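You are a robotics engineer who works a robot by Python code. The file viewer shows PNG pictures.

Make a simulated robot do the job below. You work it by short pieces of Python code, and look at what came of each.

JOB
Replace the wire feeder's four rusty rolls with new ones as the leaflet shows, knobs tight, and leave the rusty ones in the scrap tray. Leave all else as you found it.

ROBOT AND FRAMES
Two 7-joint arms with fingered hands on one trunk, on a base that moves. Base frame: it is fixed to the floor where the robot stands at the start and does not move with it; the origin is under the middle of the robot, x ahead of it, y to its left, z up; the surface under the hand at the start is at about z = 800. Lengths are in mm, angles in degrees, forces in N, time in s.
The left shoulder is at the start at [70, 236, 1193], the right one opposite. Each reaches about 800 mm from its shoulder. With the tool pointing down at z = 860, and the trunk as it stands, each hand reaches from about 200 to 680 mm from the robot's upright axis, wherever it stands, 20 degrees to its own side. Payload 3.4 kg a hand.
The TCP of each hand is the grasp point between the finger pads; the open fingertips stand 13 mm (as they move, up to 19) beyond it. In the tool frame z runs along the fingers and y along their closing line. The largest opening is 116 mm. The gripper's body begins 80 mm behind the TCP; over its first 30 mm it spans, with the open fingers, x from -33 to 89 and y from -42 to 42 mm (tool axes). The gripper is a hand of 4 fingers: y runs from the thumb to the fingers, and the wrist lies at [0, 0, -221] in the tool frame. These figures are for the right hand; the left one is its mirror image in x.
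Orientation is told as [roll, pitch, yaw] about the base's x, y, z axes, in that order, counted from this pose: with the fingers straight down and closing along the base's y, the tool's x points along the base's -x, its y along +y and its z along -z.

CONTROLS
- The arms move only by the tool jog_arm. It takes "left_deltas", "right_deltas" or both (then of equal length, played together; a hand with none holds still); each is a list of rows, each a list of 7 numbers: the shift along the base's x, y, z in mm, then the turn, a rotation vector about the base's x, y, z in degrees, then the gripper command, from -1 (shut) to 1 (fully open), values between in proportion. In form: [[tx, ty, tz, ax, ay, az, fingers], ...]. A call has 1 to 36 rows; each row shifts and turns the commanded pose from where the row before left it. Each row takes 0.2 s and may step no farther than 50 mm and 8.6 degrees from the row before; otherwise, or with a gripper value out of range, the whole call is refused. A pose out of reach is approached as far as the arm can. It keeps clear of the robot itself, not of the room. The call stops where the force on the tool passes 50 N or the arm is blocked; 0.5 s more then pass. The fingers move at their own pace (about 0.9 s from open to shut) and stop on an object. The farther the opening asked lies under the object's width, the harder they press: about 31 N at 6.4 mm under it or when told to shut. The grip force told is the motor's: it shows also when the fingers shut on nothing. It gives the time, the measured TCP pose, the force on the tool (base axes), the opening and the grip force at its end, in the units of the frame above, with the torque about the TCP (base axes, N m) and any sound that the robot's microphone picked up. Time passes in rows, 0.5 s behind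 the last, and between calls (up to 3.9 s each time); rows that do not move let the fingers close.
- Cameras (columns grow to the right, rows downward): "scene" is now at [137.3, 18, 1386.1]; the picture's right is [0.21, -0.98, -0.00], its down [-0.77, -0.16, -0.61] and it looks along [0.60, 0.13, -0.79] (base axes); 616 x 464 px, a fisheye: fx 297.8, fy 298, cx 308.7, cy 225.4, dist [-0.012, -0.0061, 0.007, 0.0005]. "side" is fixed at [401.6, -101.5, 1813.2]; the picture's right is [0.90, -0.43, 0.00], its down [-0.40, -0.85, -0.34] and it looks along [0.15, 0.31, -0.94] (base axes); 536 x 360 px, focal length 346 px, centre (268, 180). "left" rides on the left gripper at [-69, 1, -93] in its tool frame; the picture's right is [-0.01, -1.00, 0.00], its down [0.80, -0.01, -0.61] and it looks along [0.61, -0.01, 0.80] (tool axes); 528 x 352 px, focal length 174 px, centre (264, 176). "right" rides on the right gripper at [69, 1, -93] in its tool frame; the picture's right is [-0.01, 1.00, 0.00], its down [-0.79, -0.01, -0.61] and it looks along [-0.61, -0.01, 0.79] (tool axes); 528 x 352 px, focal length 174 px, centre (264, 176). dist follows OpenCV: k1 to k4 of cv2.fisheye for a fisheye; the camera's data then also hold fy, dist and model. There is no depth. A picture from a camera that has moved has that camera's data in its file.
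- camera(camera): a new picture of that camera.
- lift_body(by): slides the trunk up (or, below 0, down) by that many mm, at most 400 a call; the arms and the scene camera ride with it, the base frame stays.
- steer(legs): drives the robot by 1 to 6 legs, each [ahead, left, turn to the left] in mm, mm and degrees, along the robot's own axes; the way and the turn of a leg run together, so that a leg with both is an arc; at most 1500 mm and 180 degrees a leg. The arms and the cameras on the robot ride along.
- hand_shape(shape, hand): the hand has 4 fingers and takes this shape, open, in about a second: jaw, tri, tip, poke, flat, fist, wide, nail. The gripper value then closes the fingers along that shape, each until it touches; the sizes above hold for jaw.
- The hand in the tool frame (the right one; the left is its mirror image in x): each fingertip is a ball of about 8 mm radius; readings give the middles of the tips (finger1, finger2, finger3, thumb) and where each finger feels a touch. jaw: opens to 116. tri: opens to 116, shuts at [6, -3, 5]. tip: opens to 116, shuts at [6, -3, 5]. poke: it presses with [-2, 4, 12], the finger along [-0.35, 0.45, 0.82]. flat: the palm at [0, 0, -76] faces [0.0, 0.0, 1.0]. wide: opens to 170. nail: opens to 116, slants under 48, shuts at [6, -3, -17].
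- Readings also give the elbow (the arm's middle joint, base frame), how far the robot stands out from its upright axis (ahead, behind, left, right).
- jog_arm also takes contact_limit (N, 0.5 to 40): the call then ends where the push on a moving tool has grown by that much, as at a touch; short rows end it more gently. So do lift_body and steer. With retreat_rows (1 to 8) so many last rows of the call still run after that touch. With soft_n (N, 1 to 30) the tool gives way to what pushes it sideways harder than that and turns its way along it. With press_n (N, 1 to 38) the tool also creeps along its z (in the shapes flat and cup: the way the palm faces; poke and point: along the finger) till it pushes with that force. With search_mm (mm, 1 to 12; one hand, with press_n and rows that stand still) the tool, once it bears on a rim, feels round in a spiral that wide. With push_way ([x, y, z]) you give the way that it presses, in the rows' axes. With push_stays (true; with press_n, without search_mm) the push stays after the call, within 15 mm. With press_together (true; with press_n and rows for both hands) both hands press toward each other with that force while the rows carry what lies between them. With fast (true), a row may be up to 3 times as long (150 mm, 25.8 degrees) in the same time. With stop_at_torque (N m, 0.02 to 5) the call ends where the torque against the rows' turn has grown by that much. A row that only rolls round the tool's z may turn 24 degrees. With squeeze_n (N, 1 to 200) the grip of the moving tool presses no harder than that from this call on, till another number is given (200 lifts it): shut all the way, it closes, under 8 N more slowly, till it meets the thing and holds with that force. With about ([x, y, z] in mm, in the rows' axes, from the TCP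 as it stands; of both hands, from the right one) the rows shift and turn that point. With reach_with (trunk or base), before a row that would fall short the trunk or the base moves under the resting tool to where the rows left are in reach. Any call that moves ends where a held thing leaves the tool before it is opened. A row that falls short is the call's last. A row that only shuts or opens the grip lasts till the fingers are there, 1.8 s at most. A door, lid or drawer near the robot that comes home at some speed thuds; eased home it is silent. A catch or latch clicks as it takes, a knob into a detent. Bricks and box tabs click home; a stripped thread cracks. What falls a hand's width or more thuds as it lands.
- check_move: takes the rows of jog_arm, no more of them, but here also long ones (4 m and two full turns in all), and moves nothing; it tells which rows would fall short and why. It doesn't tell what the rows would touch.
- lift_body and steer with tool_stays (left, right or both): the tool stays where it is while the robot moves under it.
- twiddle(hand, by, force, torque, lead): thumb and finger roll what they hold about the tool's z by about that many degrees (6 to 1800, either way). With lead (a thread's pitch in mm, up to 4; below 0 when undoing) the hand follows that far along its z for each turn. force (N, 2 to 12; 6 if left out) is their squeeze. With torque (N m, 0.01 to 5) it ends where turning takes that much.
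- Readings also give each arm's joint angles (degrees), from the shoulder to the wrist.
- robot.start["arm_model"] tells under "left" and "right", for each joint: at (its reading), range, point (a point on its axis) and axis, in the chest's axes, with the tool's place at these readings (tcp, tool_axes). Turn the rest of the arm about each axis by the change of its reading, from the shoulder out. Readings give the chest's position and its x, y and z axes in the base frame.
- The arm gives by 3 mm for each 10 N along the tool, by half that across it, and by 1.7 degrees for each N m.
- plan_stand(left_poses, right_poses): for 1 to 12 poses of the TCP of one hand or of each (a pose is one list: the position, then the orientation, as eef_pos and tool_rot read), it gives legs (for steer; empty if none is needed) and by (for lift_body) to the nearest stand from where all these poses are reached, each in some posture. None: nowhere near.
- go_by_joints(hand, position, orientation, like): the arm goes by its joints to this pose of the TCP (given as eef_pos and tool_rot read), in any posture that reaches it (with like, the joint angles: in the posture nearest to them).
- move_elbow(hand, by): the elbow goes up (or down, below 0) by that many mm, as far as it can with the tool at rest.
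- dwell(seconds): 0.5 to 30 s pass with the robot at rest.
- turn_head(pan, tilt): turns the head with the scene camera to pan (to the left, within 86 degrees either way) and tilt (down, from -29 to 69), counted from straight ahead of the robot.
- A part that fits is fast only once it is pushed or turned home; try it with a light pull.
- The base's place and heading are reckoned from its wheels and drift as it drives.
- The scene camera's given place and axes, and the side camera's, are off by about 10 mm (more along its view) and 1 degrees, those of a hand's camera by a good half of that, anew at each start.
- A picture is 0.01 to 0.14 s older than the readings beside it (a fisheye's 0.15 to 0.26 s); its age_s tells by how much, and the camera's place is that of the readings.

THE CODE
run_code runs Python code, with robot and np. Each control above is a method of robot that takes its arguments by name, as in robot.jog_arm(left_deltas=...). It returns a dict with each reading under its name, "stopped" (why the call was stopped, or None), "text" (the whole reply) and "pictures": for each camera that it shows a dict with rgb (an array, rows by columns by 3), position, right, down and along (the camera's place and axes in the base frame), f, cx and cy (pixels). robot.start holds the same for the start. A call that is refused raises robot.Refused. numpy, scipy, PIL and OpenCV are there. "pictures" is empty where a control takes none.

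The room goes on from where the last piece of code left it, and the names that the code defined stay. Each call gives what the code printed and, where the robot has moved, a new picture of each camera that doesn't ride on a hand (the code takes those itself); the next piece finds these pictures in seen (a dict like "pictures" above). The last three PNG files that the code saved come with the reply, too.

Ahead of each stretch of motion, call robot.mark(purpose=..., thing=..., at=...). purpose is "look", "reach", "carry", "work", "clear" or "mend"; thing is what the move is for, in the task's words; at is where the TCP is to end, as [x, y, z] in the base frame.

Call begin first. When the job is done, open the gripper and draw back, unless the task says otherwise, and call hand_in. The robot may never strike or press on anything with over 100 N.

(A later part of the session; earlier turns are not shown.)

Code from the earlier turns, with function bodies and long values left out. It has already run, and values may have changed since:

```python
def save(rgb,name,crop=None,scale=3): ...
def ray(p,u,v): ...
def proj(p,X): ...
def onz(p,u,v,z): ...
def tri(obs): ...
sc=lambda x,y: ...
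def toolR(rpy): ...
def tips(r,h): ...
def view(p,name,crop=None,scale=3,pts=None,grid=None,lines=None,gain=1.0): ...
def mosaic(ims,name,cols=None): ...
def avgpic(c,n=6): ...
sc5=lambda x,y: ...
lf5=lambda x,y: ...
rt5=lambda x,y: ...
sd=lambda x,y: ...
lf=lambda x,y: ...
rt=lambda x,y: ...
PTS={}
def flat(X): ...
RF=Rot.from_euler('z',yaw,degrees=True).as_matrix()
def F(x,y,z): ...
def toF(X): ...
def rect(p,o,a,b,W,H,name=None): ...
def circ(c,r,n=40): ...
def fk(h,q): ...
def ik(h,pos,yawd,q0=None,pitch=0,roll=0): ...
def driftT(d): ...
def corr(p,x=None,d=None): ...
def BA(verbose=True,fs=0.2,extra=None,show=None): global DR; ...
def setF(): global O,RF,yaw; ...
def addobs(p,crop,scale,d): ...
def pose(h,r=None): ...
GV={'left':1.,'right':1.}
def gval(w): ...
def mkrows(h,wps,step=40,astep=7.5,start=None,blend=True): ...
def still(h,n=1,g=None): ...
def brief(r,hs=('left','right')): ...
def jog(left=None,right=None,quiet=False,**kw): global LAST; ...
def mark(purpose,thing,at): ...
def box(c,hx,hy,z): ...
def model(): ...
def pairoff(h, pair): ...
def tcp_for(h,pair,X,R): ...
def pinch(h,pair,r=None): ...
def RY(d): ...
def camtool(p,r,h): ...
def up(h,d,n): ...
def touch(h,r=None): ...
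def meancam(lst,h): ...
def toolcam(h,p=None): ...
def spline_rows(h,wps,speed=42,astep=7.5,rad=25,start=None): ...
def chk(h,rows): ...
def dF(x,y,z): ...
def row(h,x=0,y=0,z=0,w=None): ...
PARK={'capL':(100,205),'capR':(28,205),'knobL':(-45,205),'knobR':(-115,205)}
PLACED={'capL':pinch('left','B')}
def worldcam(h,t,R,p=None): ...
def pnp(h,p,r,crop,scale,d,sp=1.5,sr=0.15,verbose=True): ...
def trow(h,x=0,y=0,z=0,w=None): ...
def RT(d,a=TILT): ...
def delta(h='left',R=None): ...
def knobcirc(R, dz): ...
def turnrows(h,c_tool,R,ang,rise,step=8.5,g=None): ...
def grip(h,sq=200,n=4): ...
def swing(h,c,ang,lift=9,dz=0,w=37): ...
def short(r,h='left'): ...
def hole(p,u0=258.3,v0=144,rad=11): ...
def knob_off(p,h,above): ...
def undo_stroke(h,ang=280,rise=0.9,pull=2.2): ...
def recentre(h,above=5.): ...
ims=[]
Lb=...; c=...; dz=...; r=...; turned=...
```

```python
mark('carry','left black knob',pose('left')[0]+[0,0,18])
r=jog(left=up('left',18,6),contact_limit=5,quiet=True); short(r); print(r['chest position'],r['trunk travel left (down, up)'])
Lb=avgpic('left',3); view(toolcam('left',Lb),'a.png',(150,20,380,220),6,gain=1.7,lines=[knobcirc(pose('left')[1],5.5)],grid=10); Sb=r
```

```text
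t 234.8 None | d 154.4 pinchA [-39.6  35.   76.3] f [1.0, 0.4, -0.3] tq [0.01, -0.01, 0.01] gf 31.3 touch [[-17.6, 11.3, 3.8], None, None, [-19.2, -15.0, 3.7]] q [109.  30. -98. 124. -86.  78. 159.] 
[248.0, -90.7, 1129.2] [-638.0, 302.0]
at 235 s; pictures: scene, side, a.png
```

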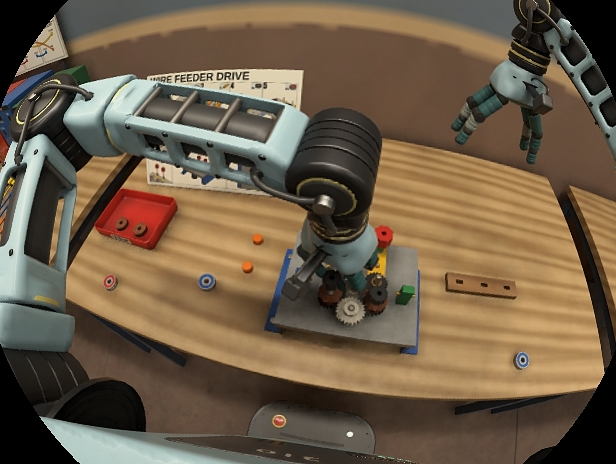

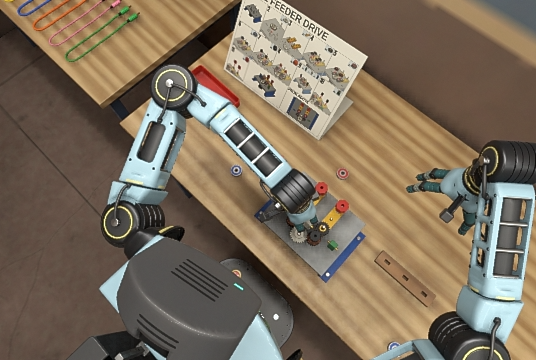

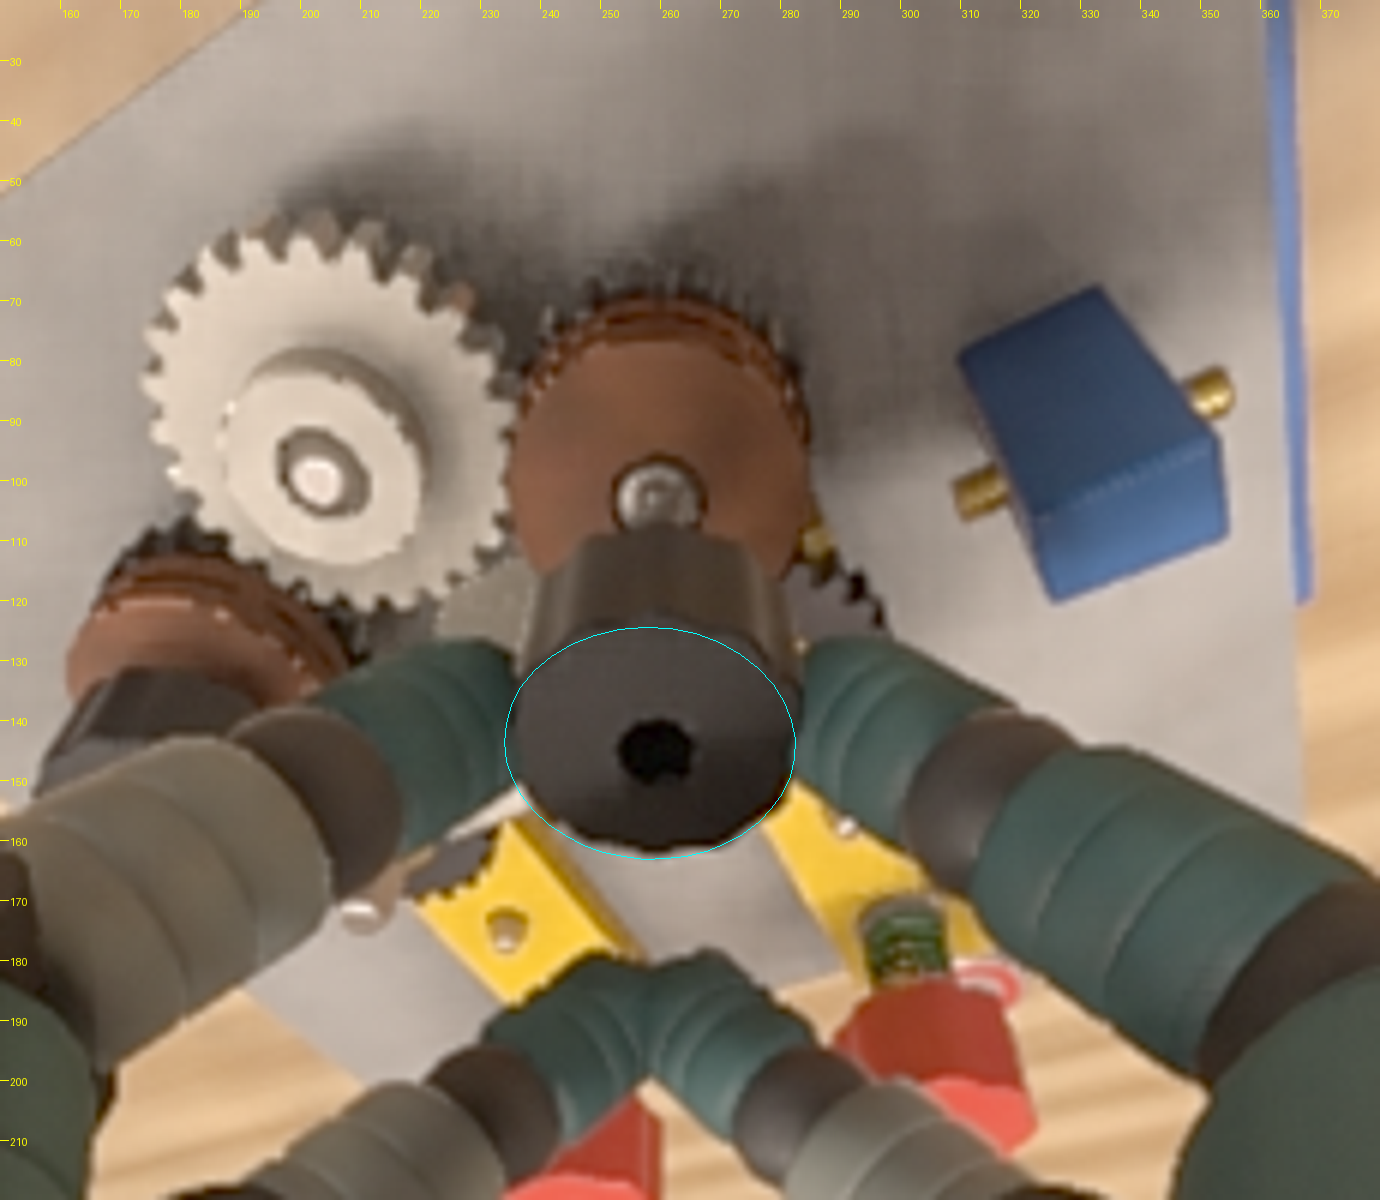

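```python
p0,Rn=pose('left'); pa=p0+Rn@pairoff('left','A')
def wp(h,pair,X,R,w=None): return (tcp_for(h,pair,X,R),R,w)
tgA=F(*PARK['knobL'],-43)
rows=spline_rows('left',[wp('left','A',pa+[0,0,18],RT(140)),wp('left','A',F(-45,190,90),RT(55)),wp('left','A',tgA+[0,0,25],RT(0)),wp('left','A',tgA,RT(0))],rad=18,astep=8.3)
if chk('left',rows):
    mark('carry','left black knob',tcp_for('left','A',tgA-[0,0,9],RT(0)))
    r=jog(left=rows,quiet=True)
    r=jog(left=[row('left',0,0,-3)]*6,contact_limit=2,quiet=True); short(r)
    Lb=avgpic('left',3); view(toolcam('left',Lb),'a.png',(150,20,380,220),5,gain=1.5,lines=[knobcirc(pose('left')[1],5.5)])
```

```text
21 rows: every row is in reach
t 241.4 stopped in row 6 (left hand): the force on the tool changed by as much as was asked; the commanded pose now lies on the row's line, as far along as the tool got | d -0.1 pinchA [-45.9 202.3 -54.2] f [-1.5, 0.7, 0.6] tq [-0.02, -0.05, 0.0] gf 30.8 touch [[-18.5, 11.8, 4.1], None, None, [-19.2, -15.3, 3.8]] q [  85.   62. -104.  126.  -93.   81.  -26.]
at 241 s; pictures: scene, side, a.png
```

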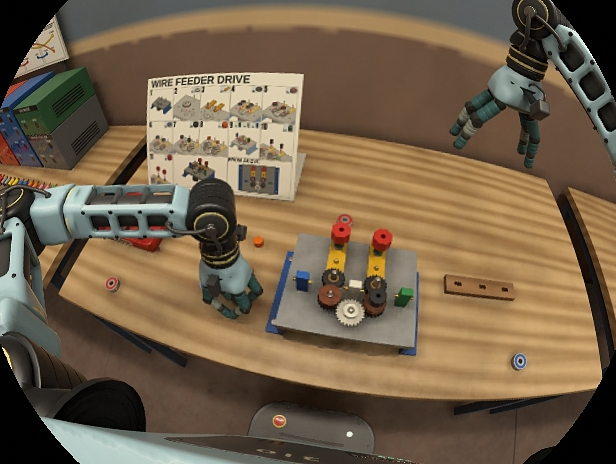

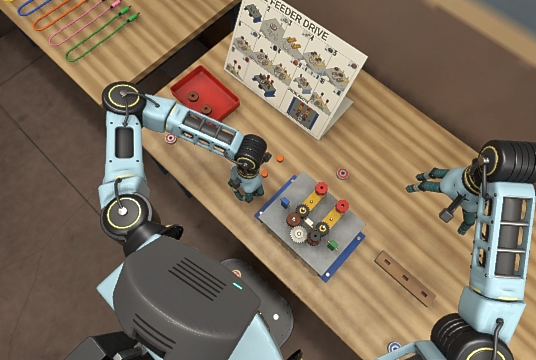

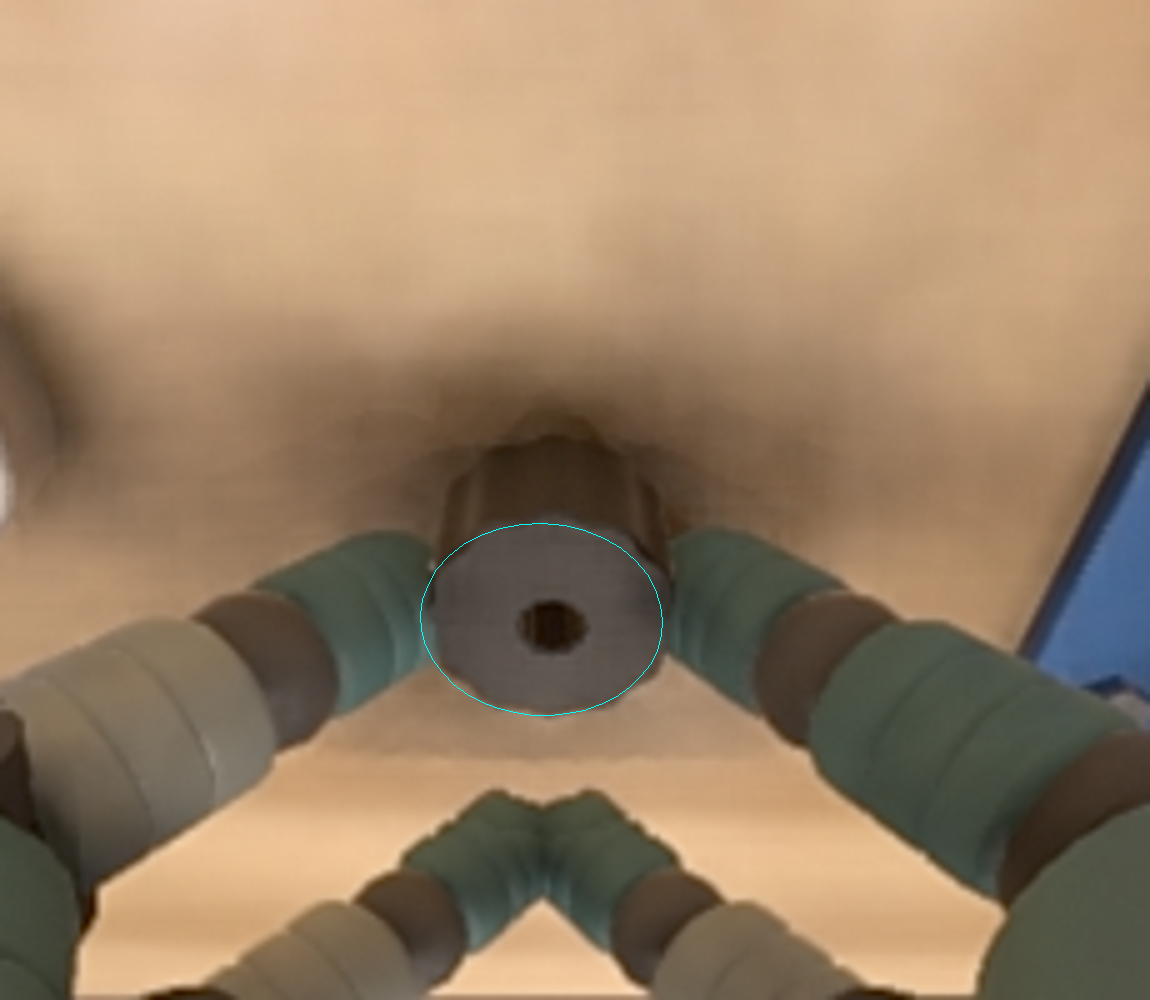

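```python
def knob_off(p,h,above):
    R=pose(h)[1]; wc=worldcam(h,-R@pairoff(h,'A'),R); u0,v0=proj(wc,[0,0,above]); u,v=hole(p,u0,v0)
    X=onz(wc,u,v,above); return X*[1,1,0],(u,v)
PLACED['knobL']=pinch('left','A')
pa=pinch('left','A')
mark('clear','left black knob',pose('left')[0]+[0,0,40])
r=jog(left=[row('left',w=38)],quiet=True)
rows=spline_rows('left',[wp('left','A',pa+[0,0,30],RT(0)),wp('left','A',F(-45,185,88),RT(-40)),wp('left','A',F(-38.4,-36,90),RT(-138)),wp('left','A',F(-38.4,-36,68),RT(-150))],rad=18,astep=8.3)
if chk('left',rows):
    mark('reach','right black knob',tcp_for('left','A',F(-38.4,-36,52.3),RT(-150)))
    r=jog(left=rows,quiet=True); short(r)
    L8=avgpic('left',3); S8=r
    view(corr(L8),'a.png',(130,20,400,220),5.5,gain=1.5,grid=10,pts=list(PTS.values()))
    print(knob_off(L8,'left',-11.8))
```

```text
20 rows: every row is in reach
t 247.5 None | d -150.2 pinchA [-37.  -37.4  71. ] f [0.0, 0.6, -0.2] tq [-0.01, 0.0, -0.01] gf 0.2 touch None q [  96.   11.  -90.  109.  -93.   96. -142.] 
(array([-2.4, -3.3, -0. ]), (np.float64(258.46730869140845), np.float64(121.7074285209625)))
at 248 s; pictures: scene, side, a.png
```

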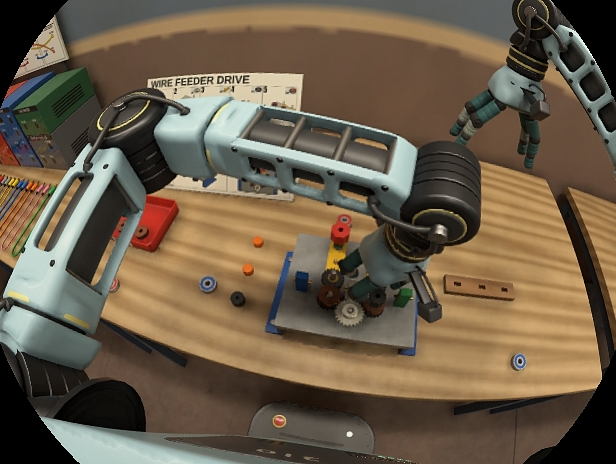

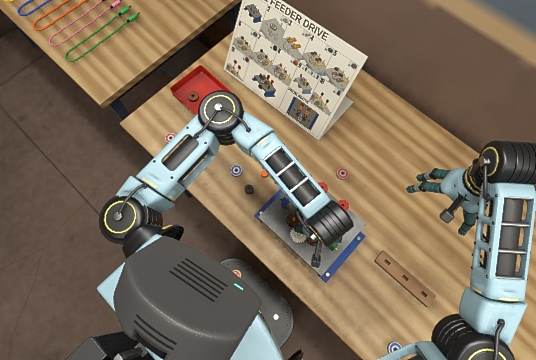

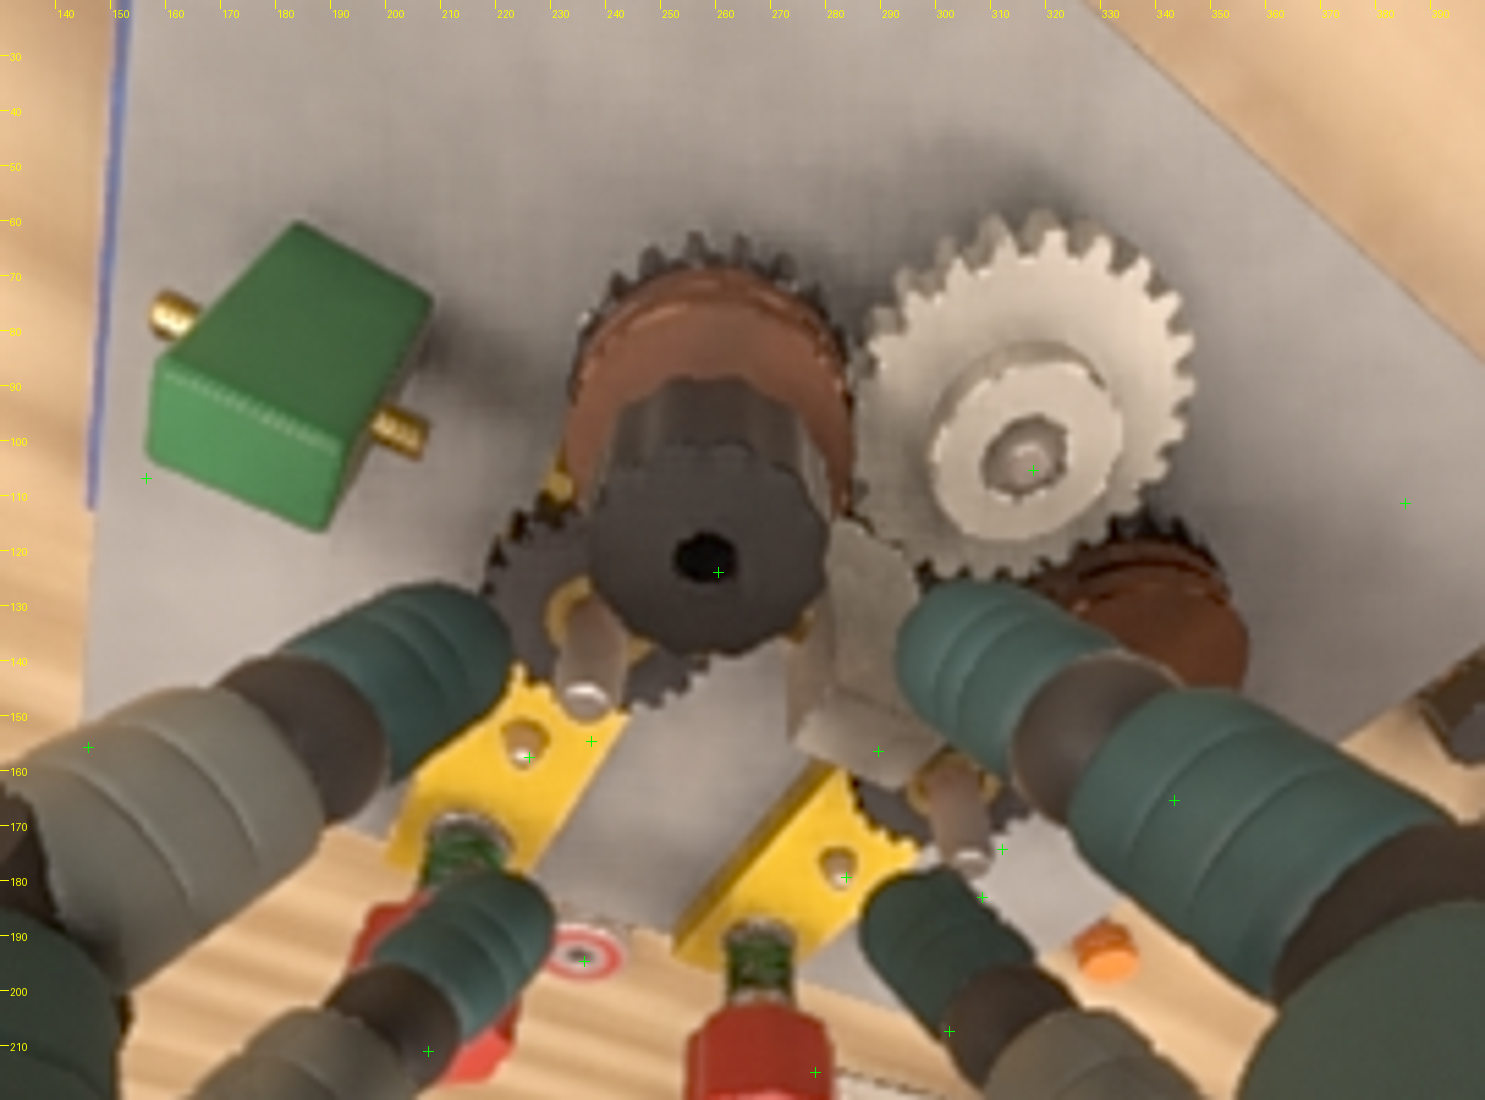

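```python
LM={'pinL':(35.7,35.9,18.),'pinR':(35.7,-35.9,18.),'axL':(-1.,35.8,41.5),'axR':(-1.,-35.8,41.5)}
d=dict(bkR=(706,558),gear=(1025,457),redB=(577,955)); d[LM['pinR']]=(522,756); d[LM['pinL']]=(840,877); d[LM['axR']]=(586,697); d[LM['axL']]=(969,859)
t,Rr=pnp('left',L8,S8,(130,20),5.5,d); print(toF(t+Rr@pairoff('left','A')))
R=RT(-150); g=tcp_for('left','A',F(-38.5,-35.8,52.2),R)
r=jog(left=mkrows('left',[(g+[0,0,8],R,36,12),(g,R,33,4)],start=(t,Rr)),contact_limit=3,quiet=True); short(r)
La=avgpic('left',2); print(knob_off(La,'left',4.1))
view(toolcam('left',La),'a.png',(170,60,350,220),6,gain=1.6,lines=[knobcirc(R,4.1)])
```

```text
read [-21.  -28.9  78.5] cam [-21.2 -27.1  78.5] pnp [-20.8 -25.3  79.6] rot [0.03, 11.01, -129.79] res [0.1, -0.4, -0.2, -0.0, 0.5, 0.1, -0.0, -0.4, 0.1, 0.0, 0.1, 0.8, 0.0, 0.5]
[-36.3 -34.2  71.1]
t 248.9 None | d -150.1 pinchA [-38.3 -37.3  52.5] f [0.2, -0.2, 0.2] tq [-0.02, -0.04, 0.02] gf 0.1 touch None q [  95.   10.  -92.  109.  -95.   94. -141.] 
(array([ 0.5, -0. ,  0. ]), (np.float64(257.768430856298), np.float64(144.71481510507218)))
at 249 s; pictures: scene, side, a.png
```

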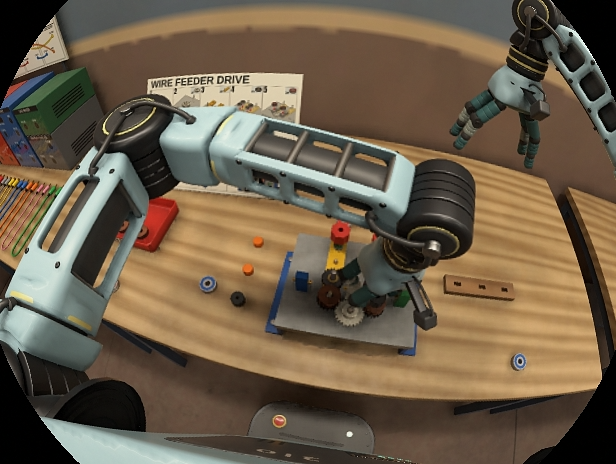

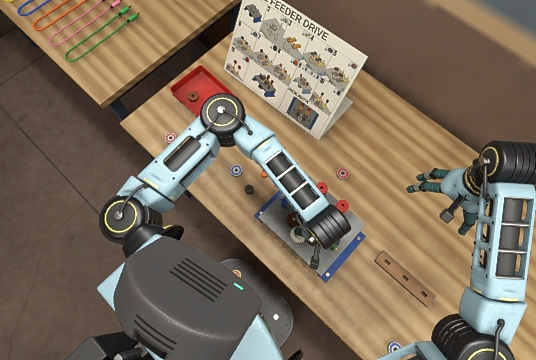

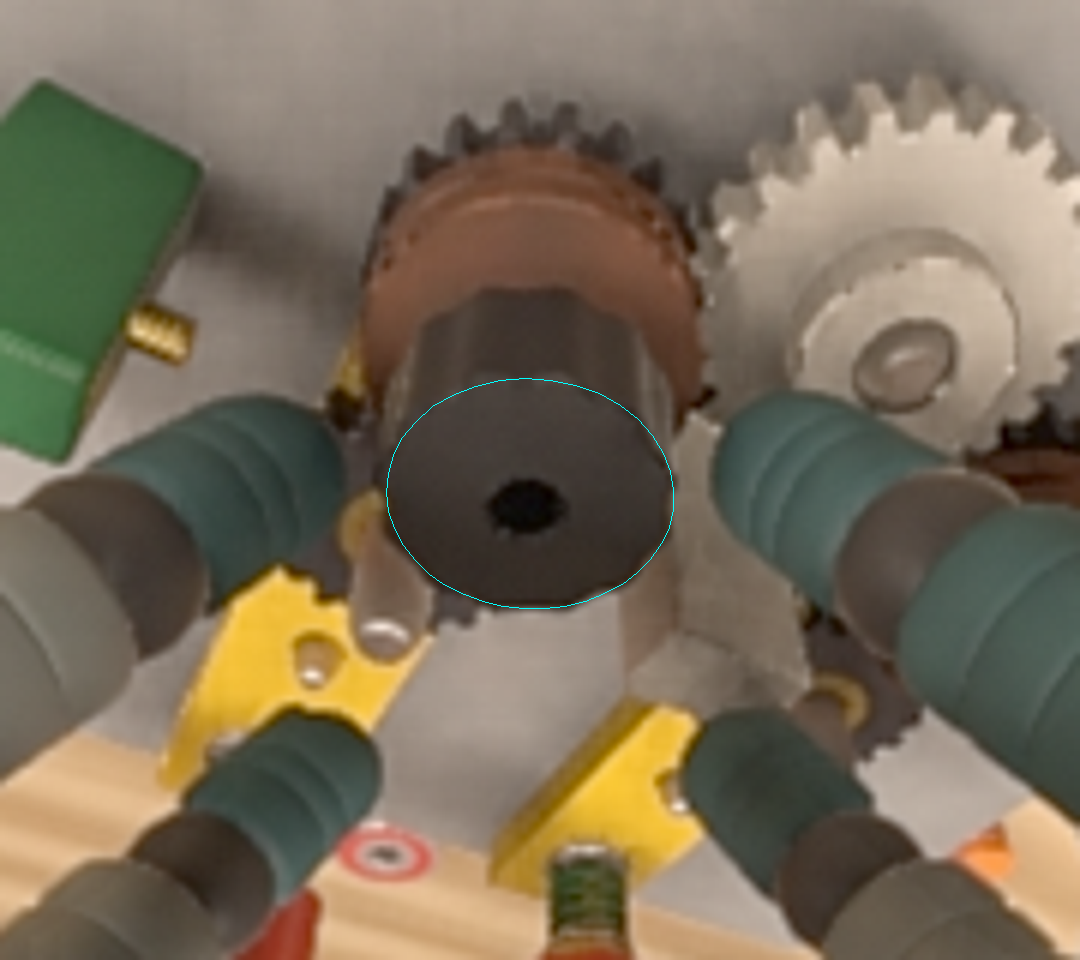

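```python
mark('work','right black knob',pose('left')[0])
r=grip('left'); short(r)
c=np.array([-19.1,0.3,4.])
def tq_axis(r,h='left'):
    """torque about the vertical through pinch A"""
    f=np.array(r.get(h+'_mean force',r[h+'_force'])); a=(pose(h,r)[1]@pairoff(h,'A'))/1000
    return r[h+'_torque'][2]-(a[0]*f[1]-a[1]*f[0])
for a in (3,4):
    r=jog(left=turnrows('left',c,pose('left')[1],a,0)+still('left',2),quiet=True); print(round(delta(),1),round(tq_axis(r),3),r['left_mean force'],r.get('heard'))
r=jog(left=turnrows('left',c,pose('left')[1],268,0.8)+still('left',3),stop_at_torque=0.6,quiet=True); short(r); print(tq_axis(r))
turned=275
Lb=avgpic('left',2); view(Lb,'a.png',(190,60,330,200),5,gain=1.7)
```

```text
t 251.1 None | d -150.1 pinchA [-38.3 -38.1  52.4] f [0.13, 0.8, 0.09] tq [0.01, -0.05, -0.06] gf 31.0 touch [[-19.5, 13.2, 3.1], None, None, [-20.0, -14.2, 3.1]] q [  95.   10.  -92.  109.  -95.   94. -141.] 
-147.2 0.01 [0.66, 0.85, 0.2] None
-143.0 -0.01 [-0.02, 0.98, 0.74] None
t 261.0 None | d 125.2 pinchA [-38.8 -38.   52.5] f [0.19, 1.13, 1.57] tq [0.0, 0.03, -0.03] gf 30.3 touch [[-18.2, 14.2, 3.8], None, None, [-18.3, -14.3, 2.8]] q [100.  16. -97. 113. -90.  74. 133.] 
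-0.01131478139238173
at 261 s; pictures: scene, side, a.png
```

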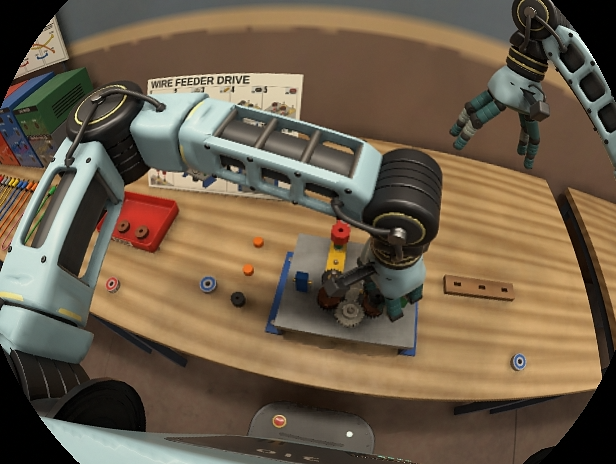

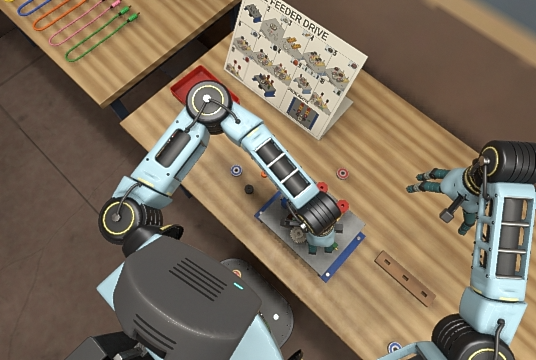

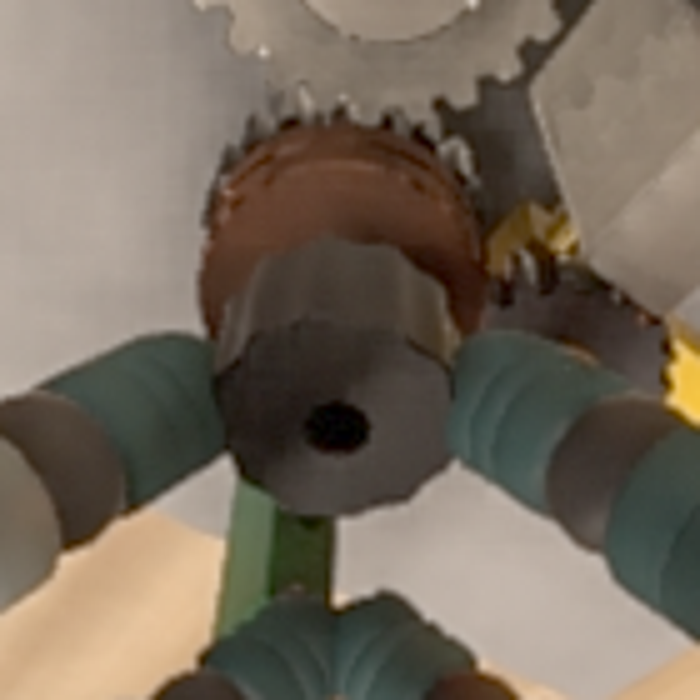

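```python
ims=[]; dz=-0.2
for k in range(5):
    r=swing('left',c,-167-delta(),dz=dz)
    if not recentre('left',4.8): break
    pull=2.2 if turned+295>1200 else 0.
    r,c=undo_stroke('left',ang=295,rise=0.9,pull=pull); turned+=295; dz=-0.2-pull
    Lb=avgpic('left',2); print('   hole',np.round(hole(Lb),1),'turned',turned); ims.append(view(Lb,None,(190,60,330,200),3.7,gain=1.7))
    if r['stopped'] or (pull and r.get('left_mean force',r['left_force'])[2]>-2): break
mosaic(ims,'a.png',3)
```

```text
off [ 1.7 -0.1  0. ] [257.6 147.4]
   grip [[-18.2, 12.5, 4.2], None, None, [-19.2, -13.0, 4.2]]
t 272.6 stopped in row 11 (left hand): the torque grew by the amount asked; the commanded pose is now the measured one | d -87.1 pinchA [-38.  -38.1  52.5] f [3.0, 2.4, -3.7] tq [0.21, -0.01, -0.19] gf 30.9 touch [[-18.9, 9.5, 3.8], None, None, [-18.1, -17.6, 4.9]] q [ 92.   7. -91. 102. -87. 102. -82.] 
   hole [264.6 144.8] turned 570
at 273 s; pictures: scene, side, a.png
```

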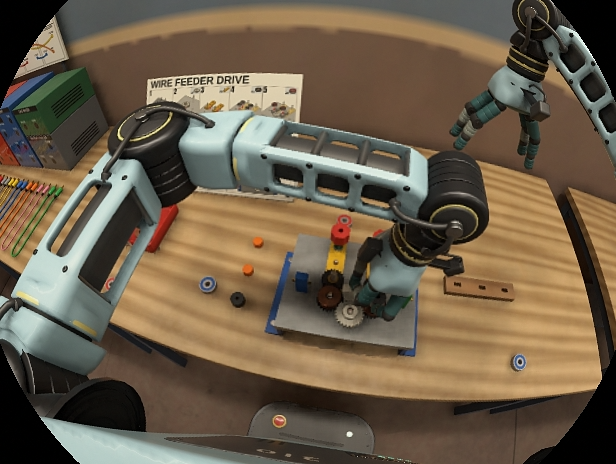

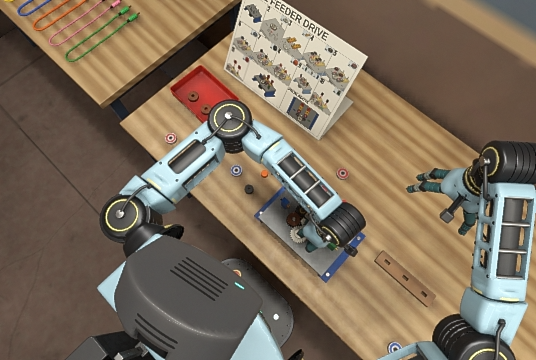

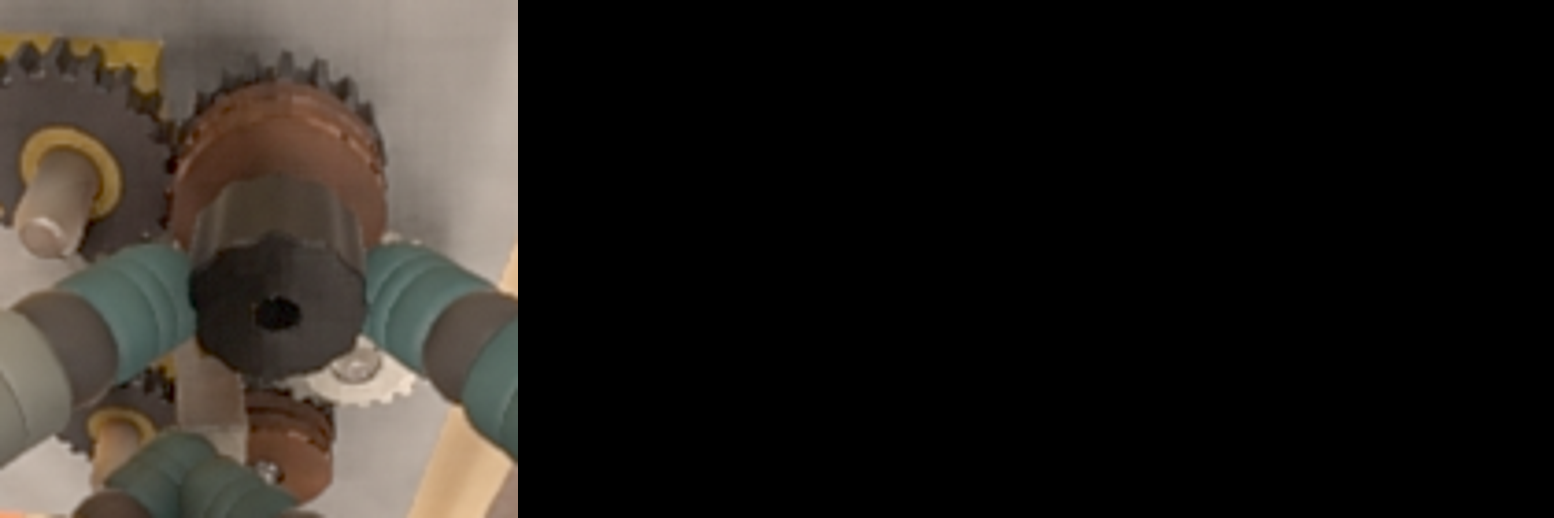

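```python
print(r['text'])
Lb=avgpic('left',4); 
def model2():
    L=[box((-19.8,y),6,10,48.2) for y in(83,0,-83)]
    return L
view(corr(Lb),'a.png',(110,40,420,260),4.8,gain=1.7,lines=model2(),pts=tips(r,'left'))
view(corr(avgpic('scene',6)),'b.png',(290,240,440,340),9,gain=1.6,lines=model2())
```

```text
clock: 272.6
left_eef_pos: [582.3, 12.5, 930.2]
left_tool_rot: [1.0, 12.6, -66.5]
left_force: [3.0, 2.4, -3.7]
left_torque: [0.21, -0.01, -0.19]
left_opening: 16.4
left_gripper_force: 30.9
left_shape: tip
left_fingertips: [[-19.2, 14.2, 3.7], [19.2, 13.8, 6.2], [19.8, 7.6, -1.7], [-19.4, -21.8, 4.2]]
left_touch: [[-18.9, 9.5, 3.8], -, -, [-18.1, -17.6, 4.9]]
left_joint angles: [92.5, 6.8, -90.8, 101.6, -87.1, 101.5, -81.7]
left_elbow: [483.9, 250.2, 1149.3]
right_eef_pos: [823.8, -80.9, 1098.5]
right_tool_rot: [0.0, 0.1, 19.9]
right_force: [0.2, 0.5, -0.5]
right_torque: [-0.01, 0.01, 0.01]
right_opening: 116.0
right_gripper_force: 0.1
right_shape: jaw
right_fingertips: [[19.0, 65.6, 5.0], [-18.9, 65.9, 5.9], [-19.3, -65.8, 5.4], [18.9, -66.6, 5.2]]
right_joint angles: [100.8, 29.0, -72.5, 68.0, -89.6, 114.5, 130.5]
right_elbow: [657.2, -304.3, 1197.8]
left joints allow a turn about the tool's z of: [90.0, -250.0]
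trunk travel left (down, up): [-647.0, 293.0]
robot x, y, heading: [244.6, -92.0, 20.0]
stands out: [600.0, 263.0, 301.0, 419.0]
chest position: [248.6, -91.0, 1140.1]
chest axes: [[0.9398, 0.3418, -0.0041], [-0.3418, 0.9398, 0.0007], [0.0041, 0.0007, 1.0]]
head pan, tilt: [12.0, 51.9]
stopped in row 11 (left hand): the torque grew by the amount asked; the commanded pose is now the measured one
at 273 s; pictures: a.png, b.png
```

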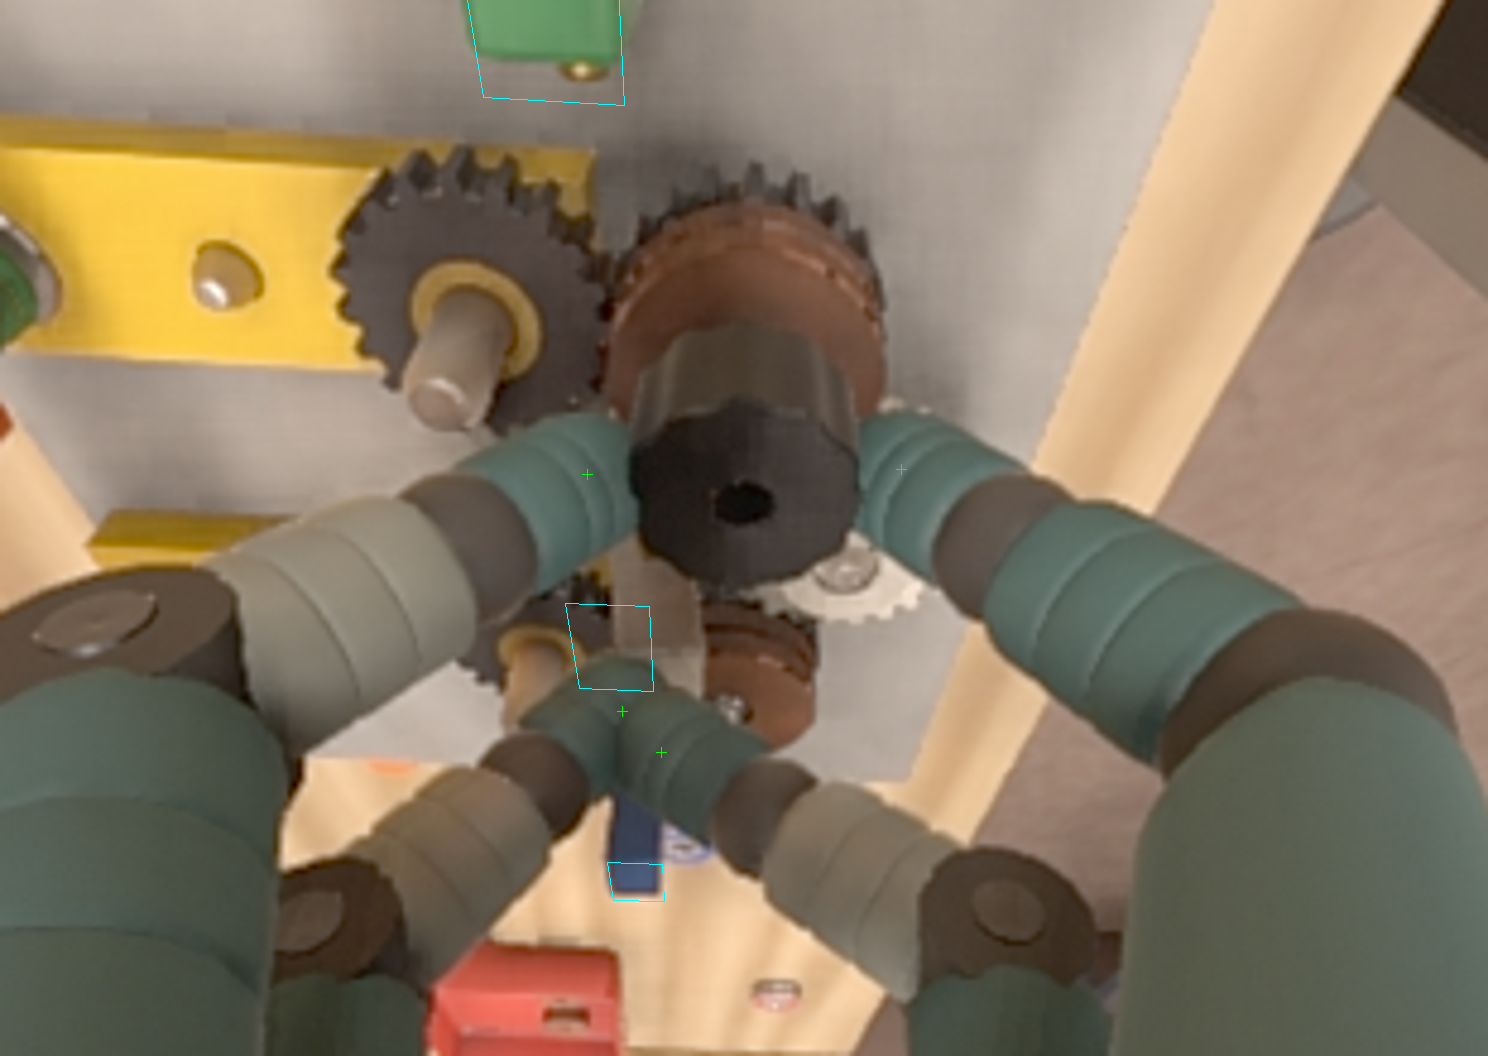

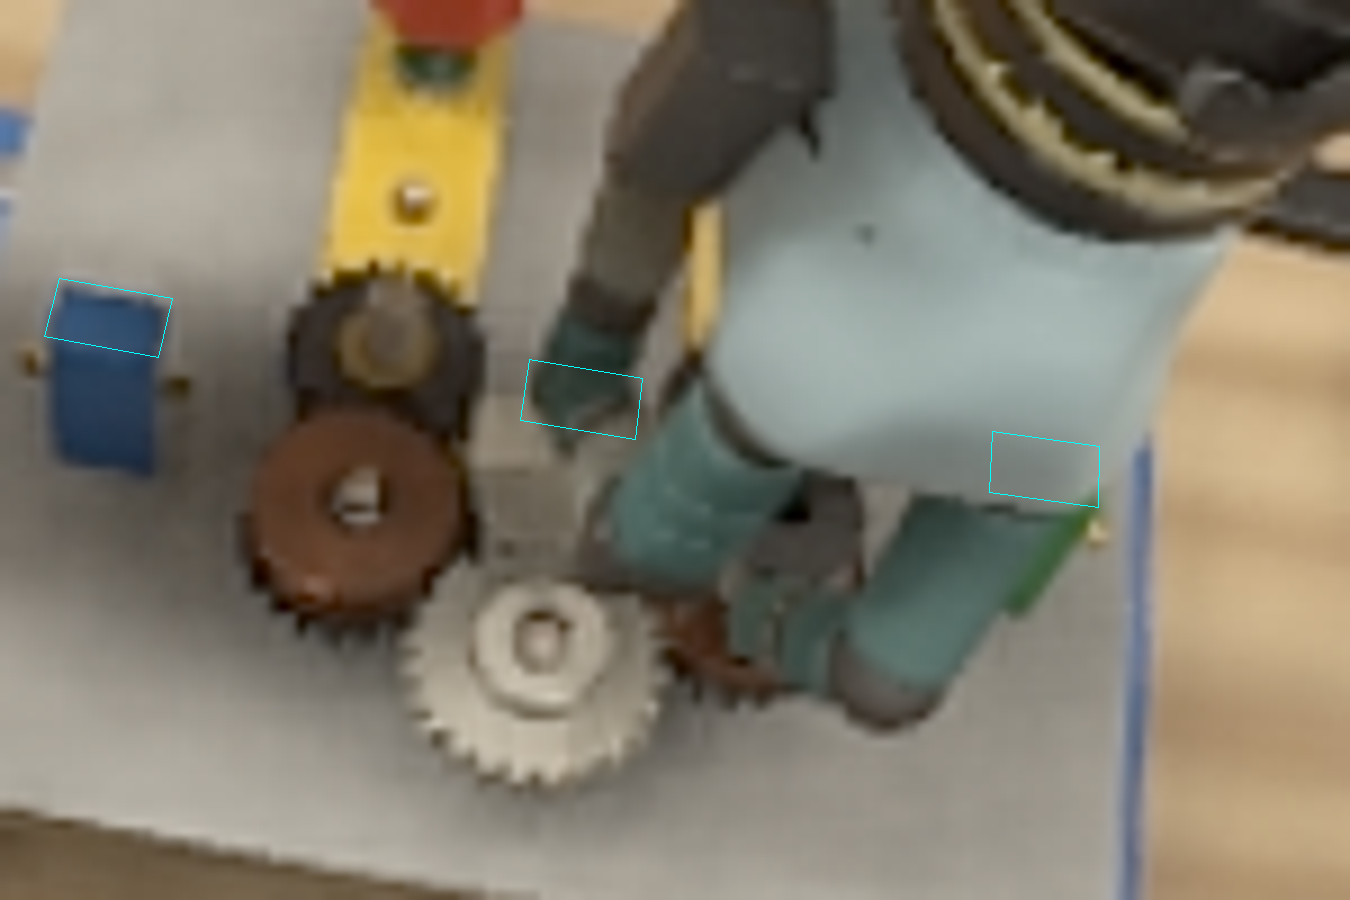

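```python
def guide_lines(cx=-19.8,cy=0):
    L=[box((cx,cy),6,10,48.2),box((cx,cy),6,10,0)]
    for a in(1,-1):
        for b in(1,-1): L.append([F(cx+6*a,cy+10*b,0),F(cx+6*a,cy+10*b,48.2)])
    return L
SC3=avgpic('scene',16); SD3=avgpic('side',12); Lb=avgpic('left',12)
mosaic([view(corr(SC3),None,(328,268,378,318),15,gain=1.8),view(corr(SC3),None,(328,268,378,318),15,gain=1.8,lines=guide_lines())],'a.png')
mosaic([view(corr(Lb),None,(215,140,285,210),11,gain=2.0),view(corr(Lb),None,(215,140,285,210),11,gain=2.0,lines=guide_lines())],'b.png')
view(corr(SD3),'c.png',(270,175,360,255),11,gain=1.6,lines=guide_lines())
```

```text
at 273 s; pictures: a.png, b.png, c.png
```

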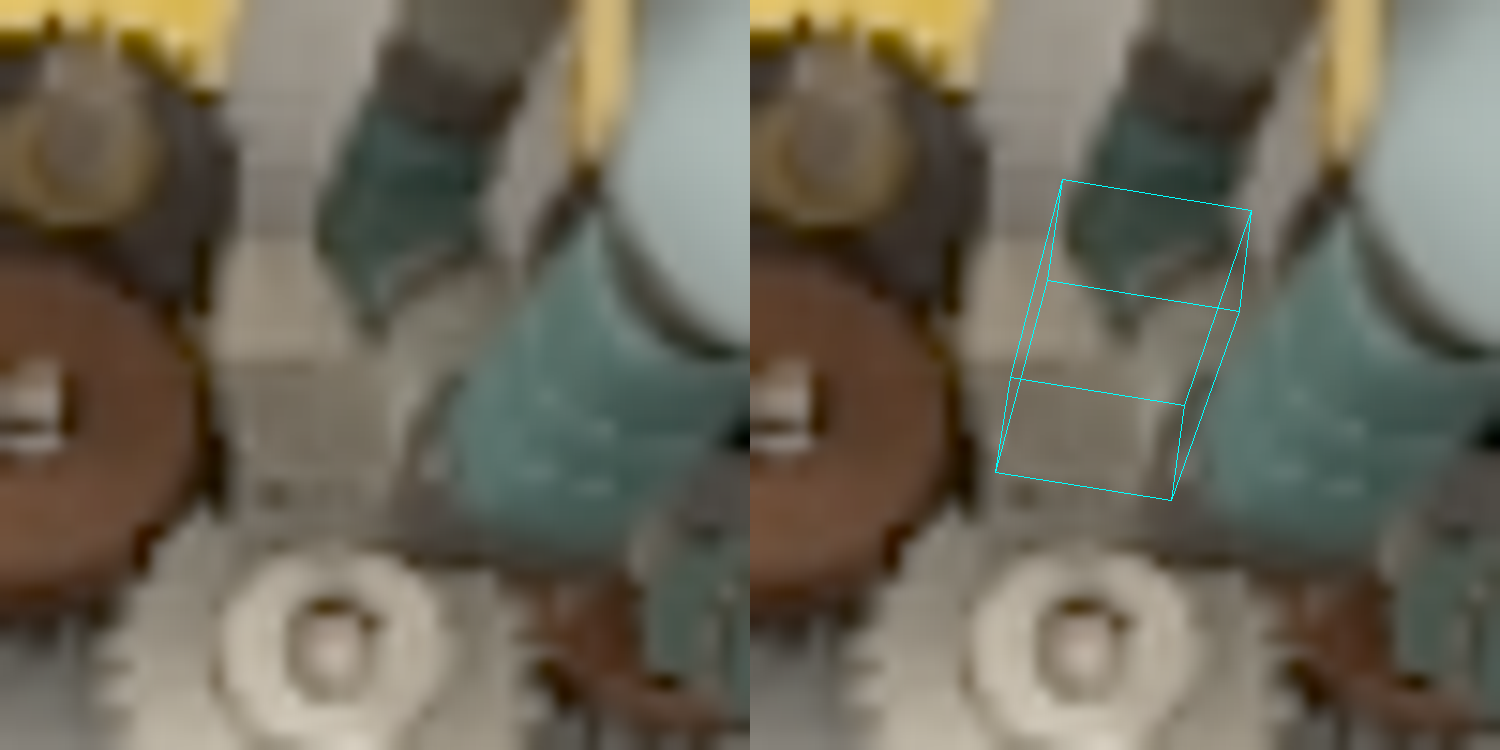

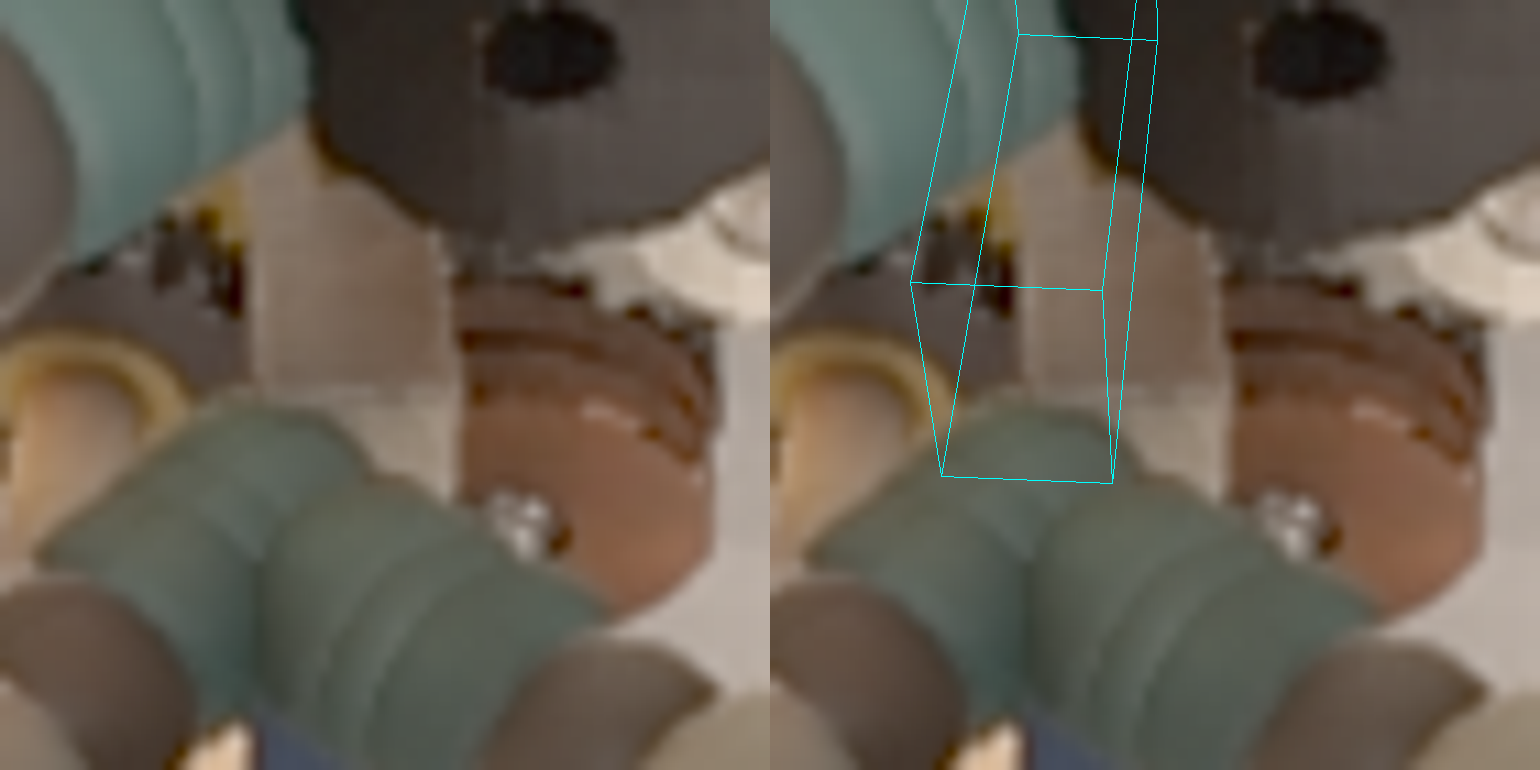

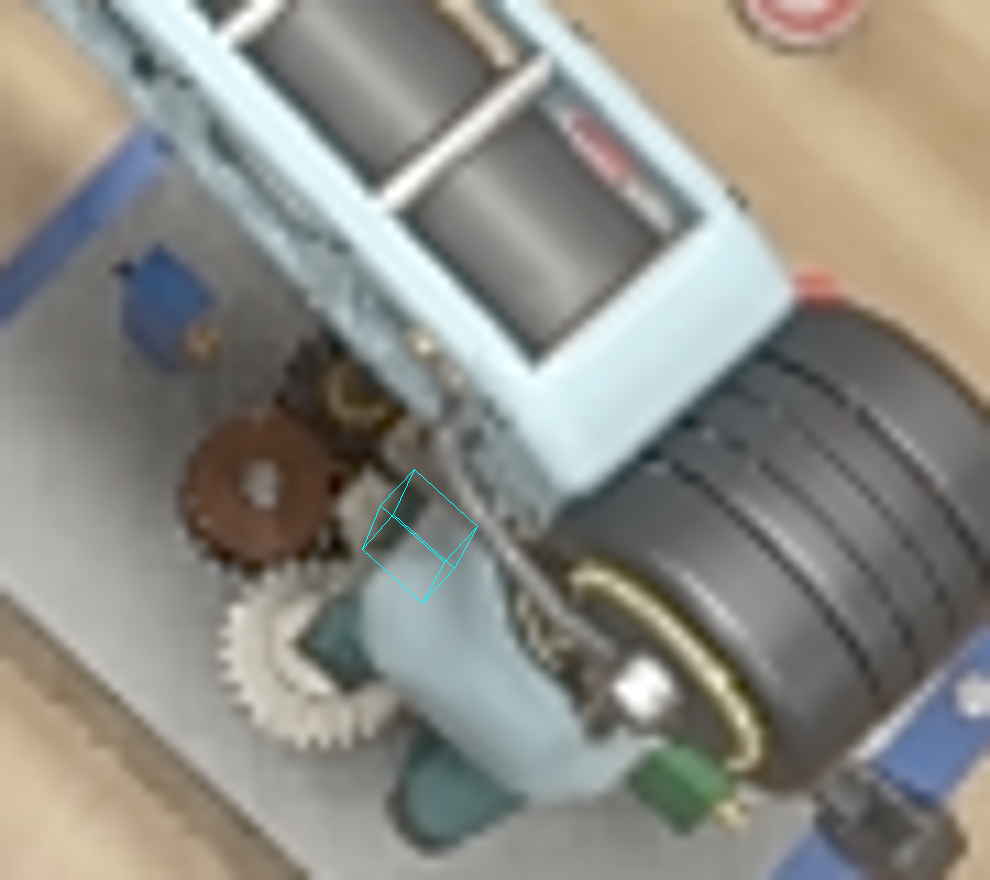

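```python
mark('mend','white wire guide',pose('left')[0]+[0,0,30])
g36=gval(36)
r=jog(left=[[0,0,1.0,0,0,0,gval(30)],[0,0,3,0,0,0,g36],[0,0,10,0,0,0,g36],[0,0,16,0,0,0,g36]],quiet=True); short(r)
SC3=avgpic('scene',8); Lb=avgpic('left',6); Sb=r
view(corr(Lb),'a.png',(150,20,380,220),6,gain=1.7,lines=guide_lines(),grid=10)
mosaic([view(corr(SC3),None,(328,268,378,318),15,gain=1.8),view(corr(SC3),None,(328,268,378,318),15,gain=1.8,lines=guide_lines())],'b.png')
```

```text
t 274.8 None | d -86.8 pinchA [-34.2 -36.8  82.5] f [0.4, 0.2, 0.0] tq [-0.02, -0.02, 0.0] gf 0.0 touch None q [ 99.   7. -91. 101. -80. 100. -83.]
at 275 s; pictures: scene, side, a.png, b.png
```

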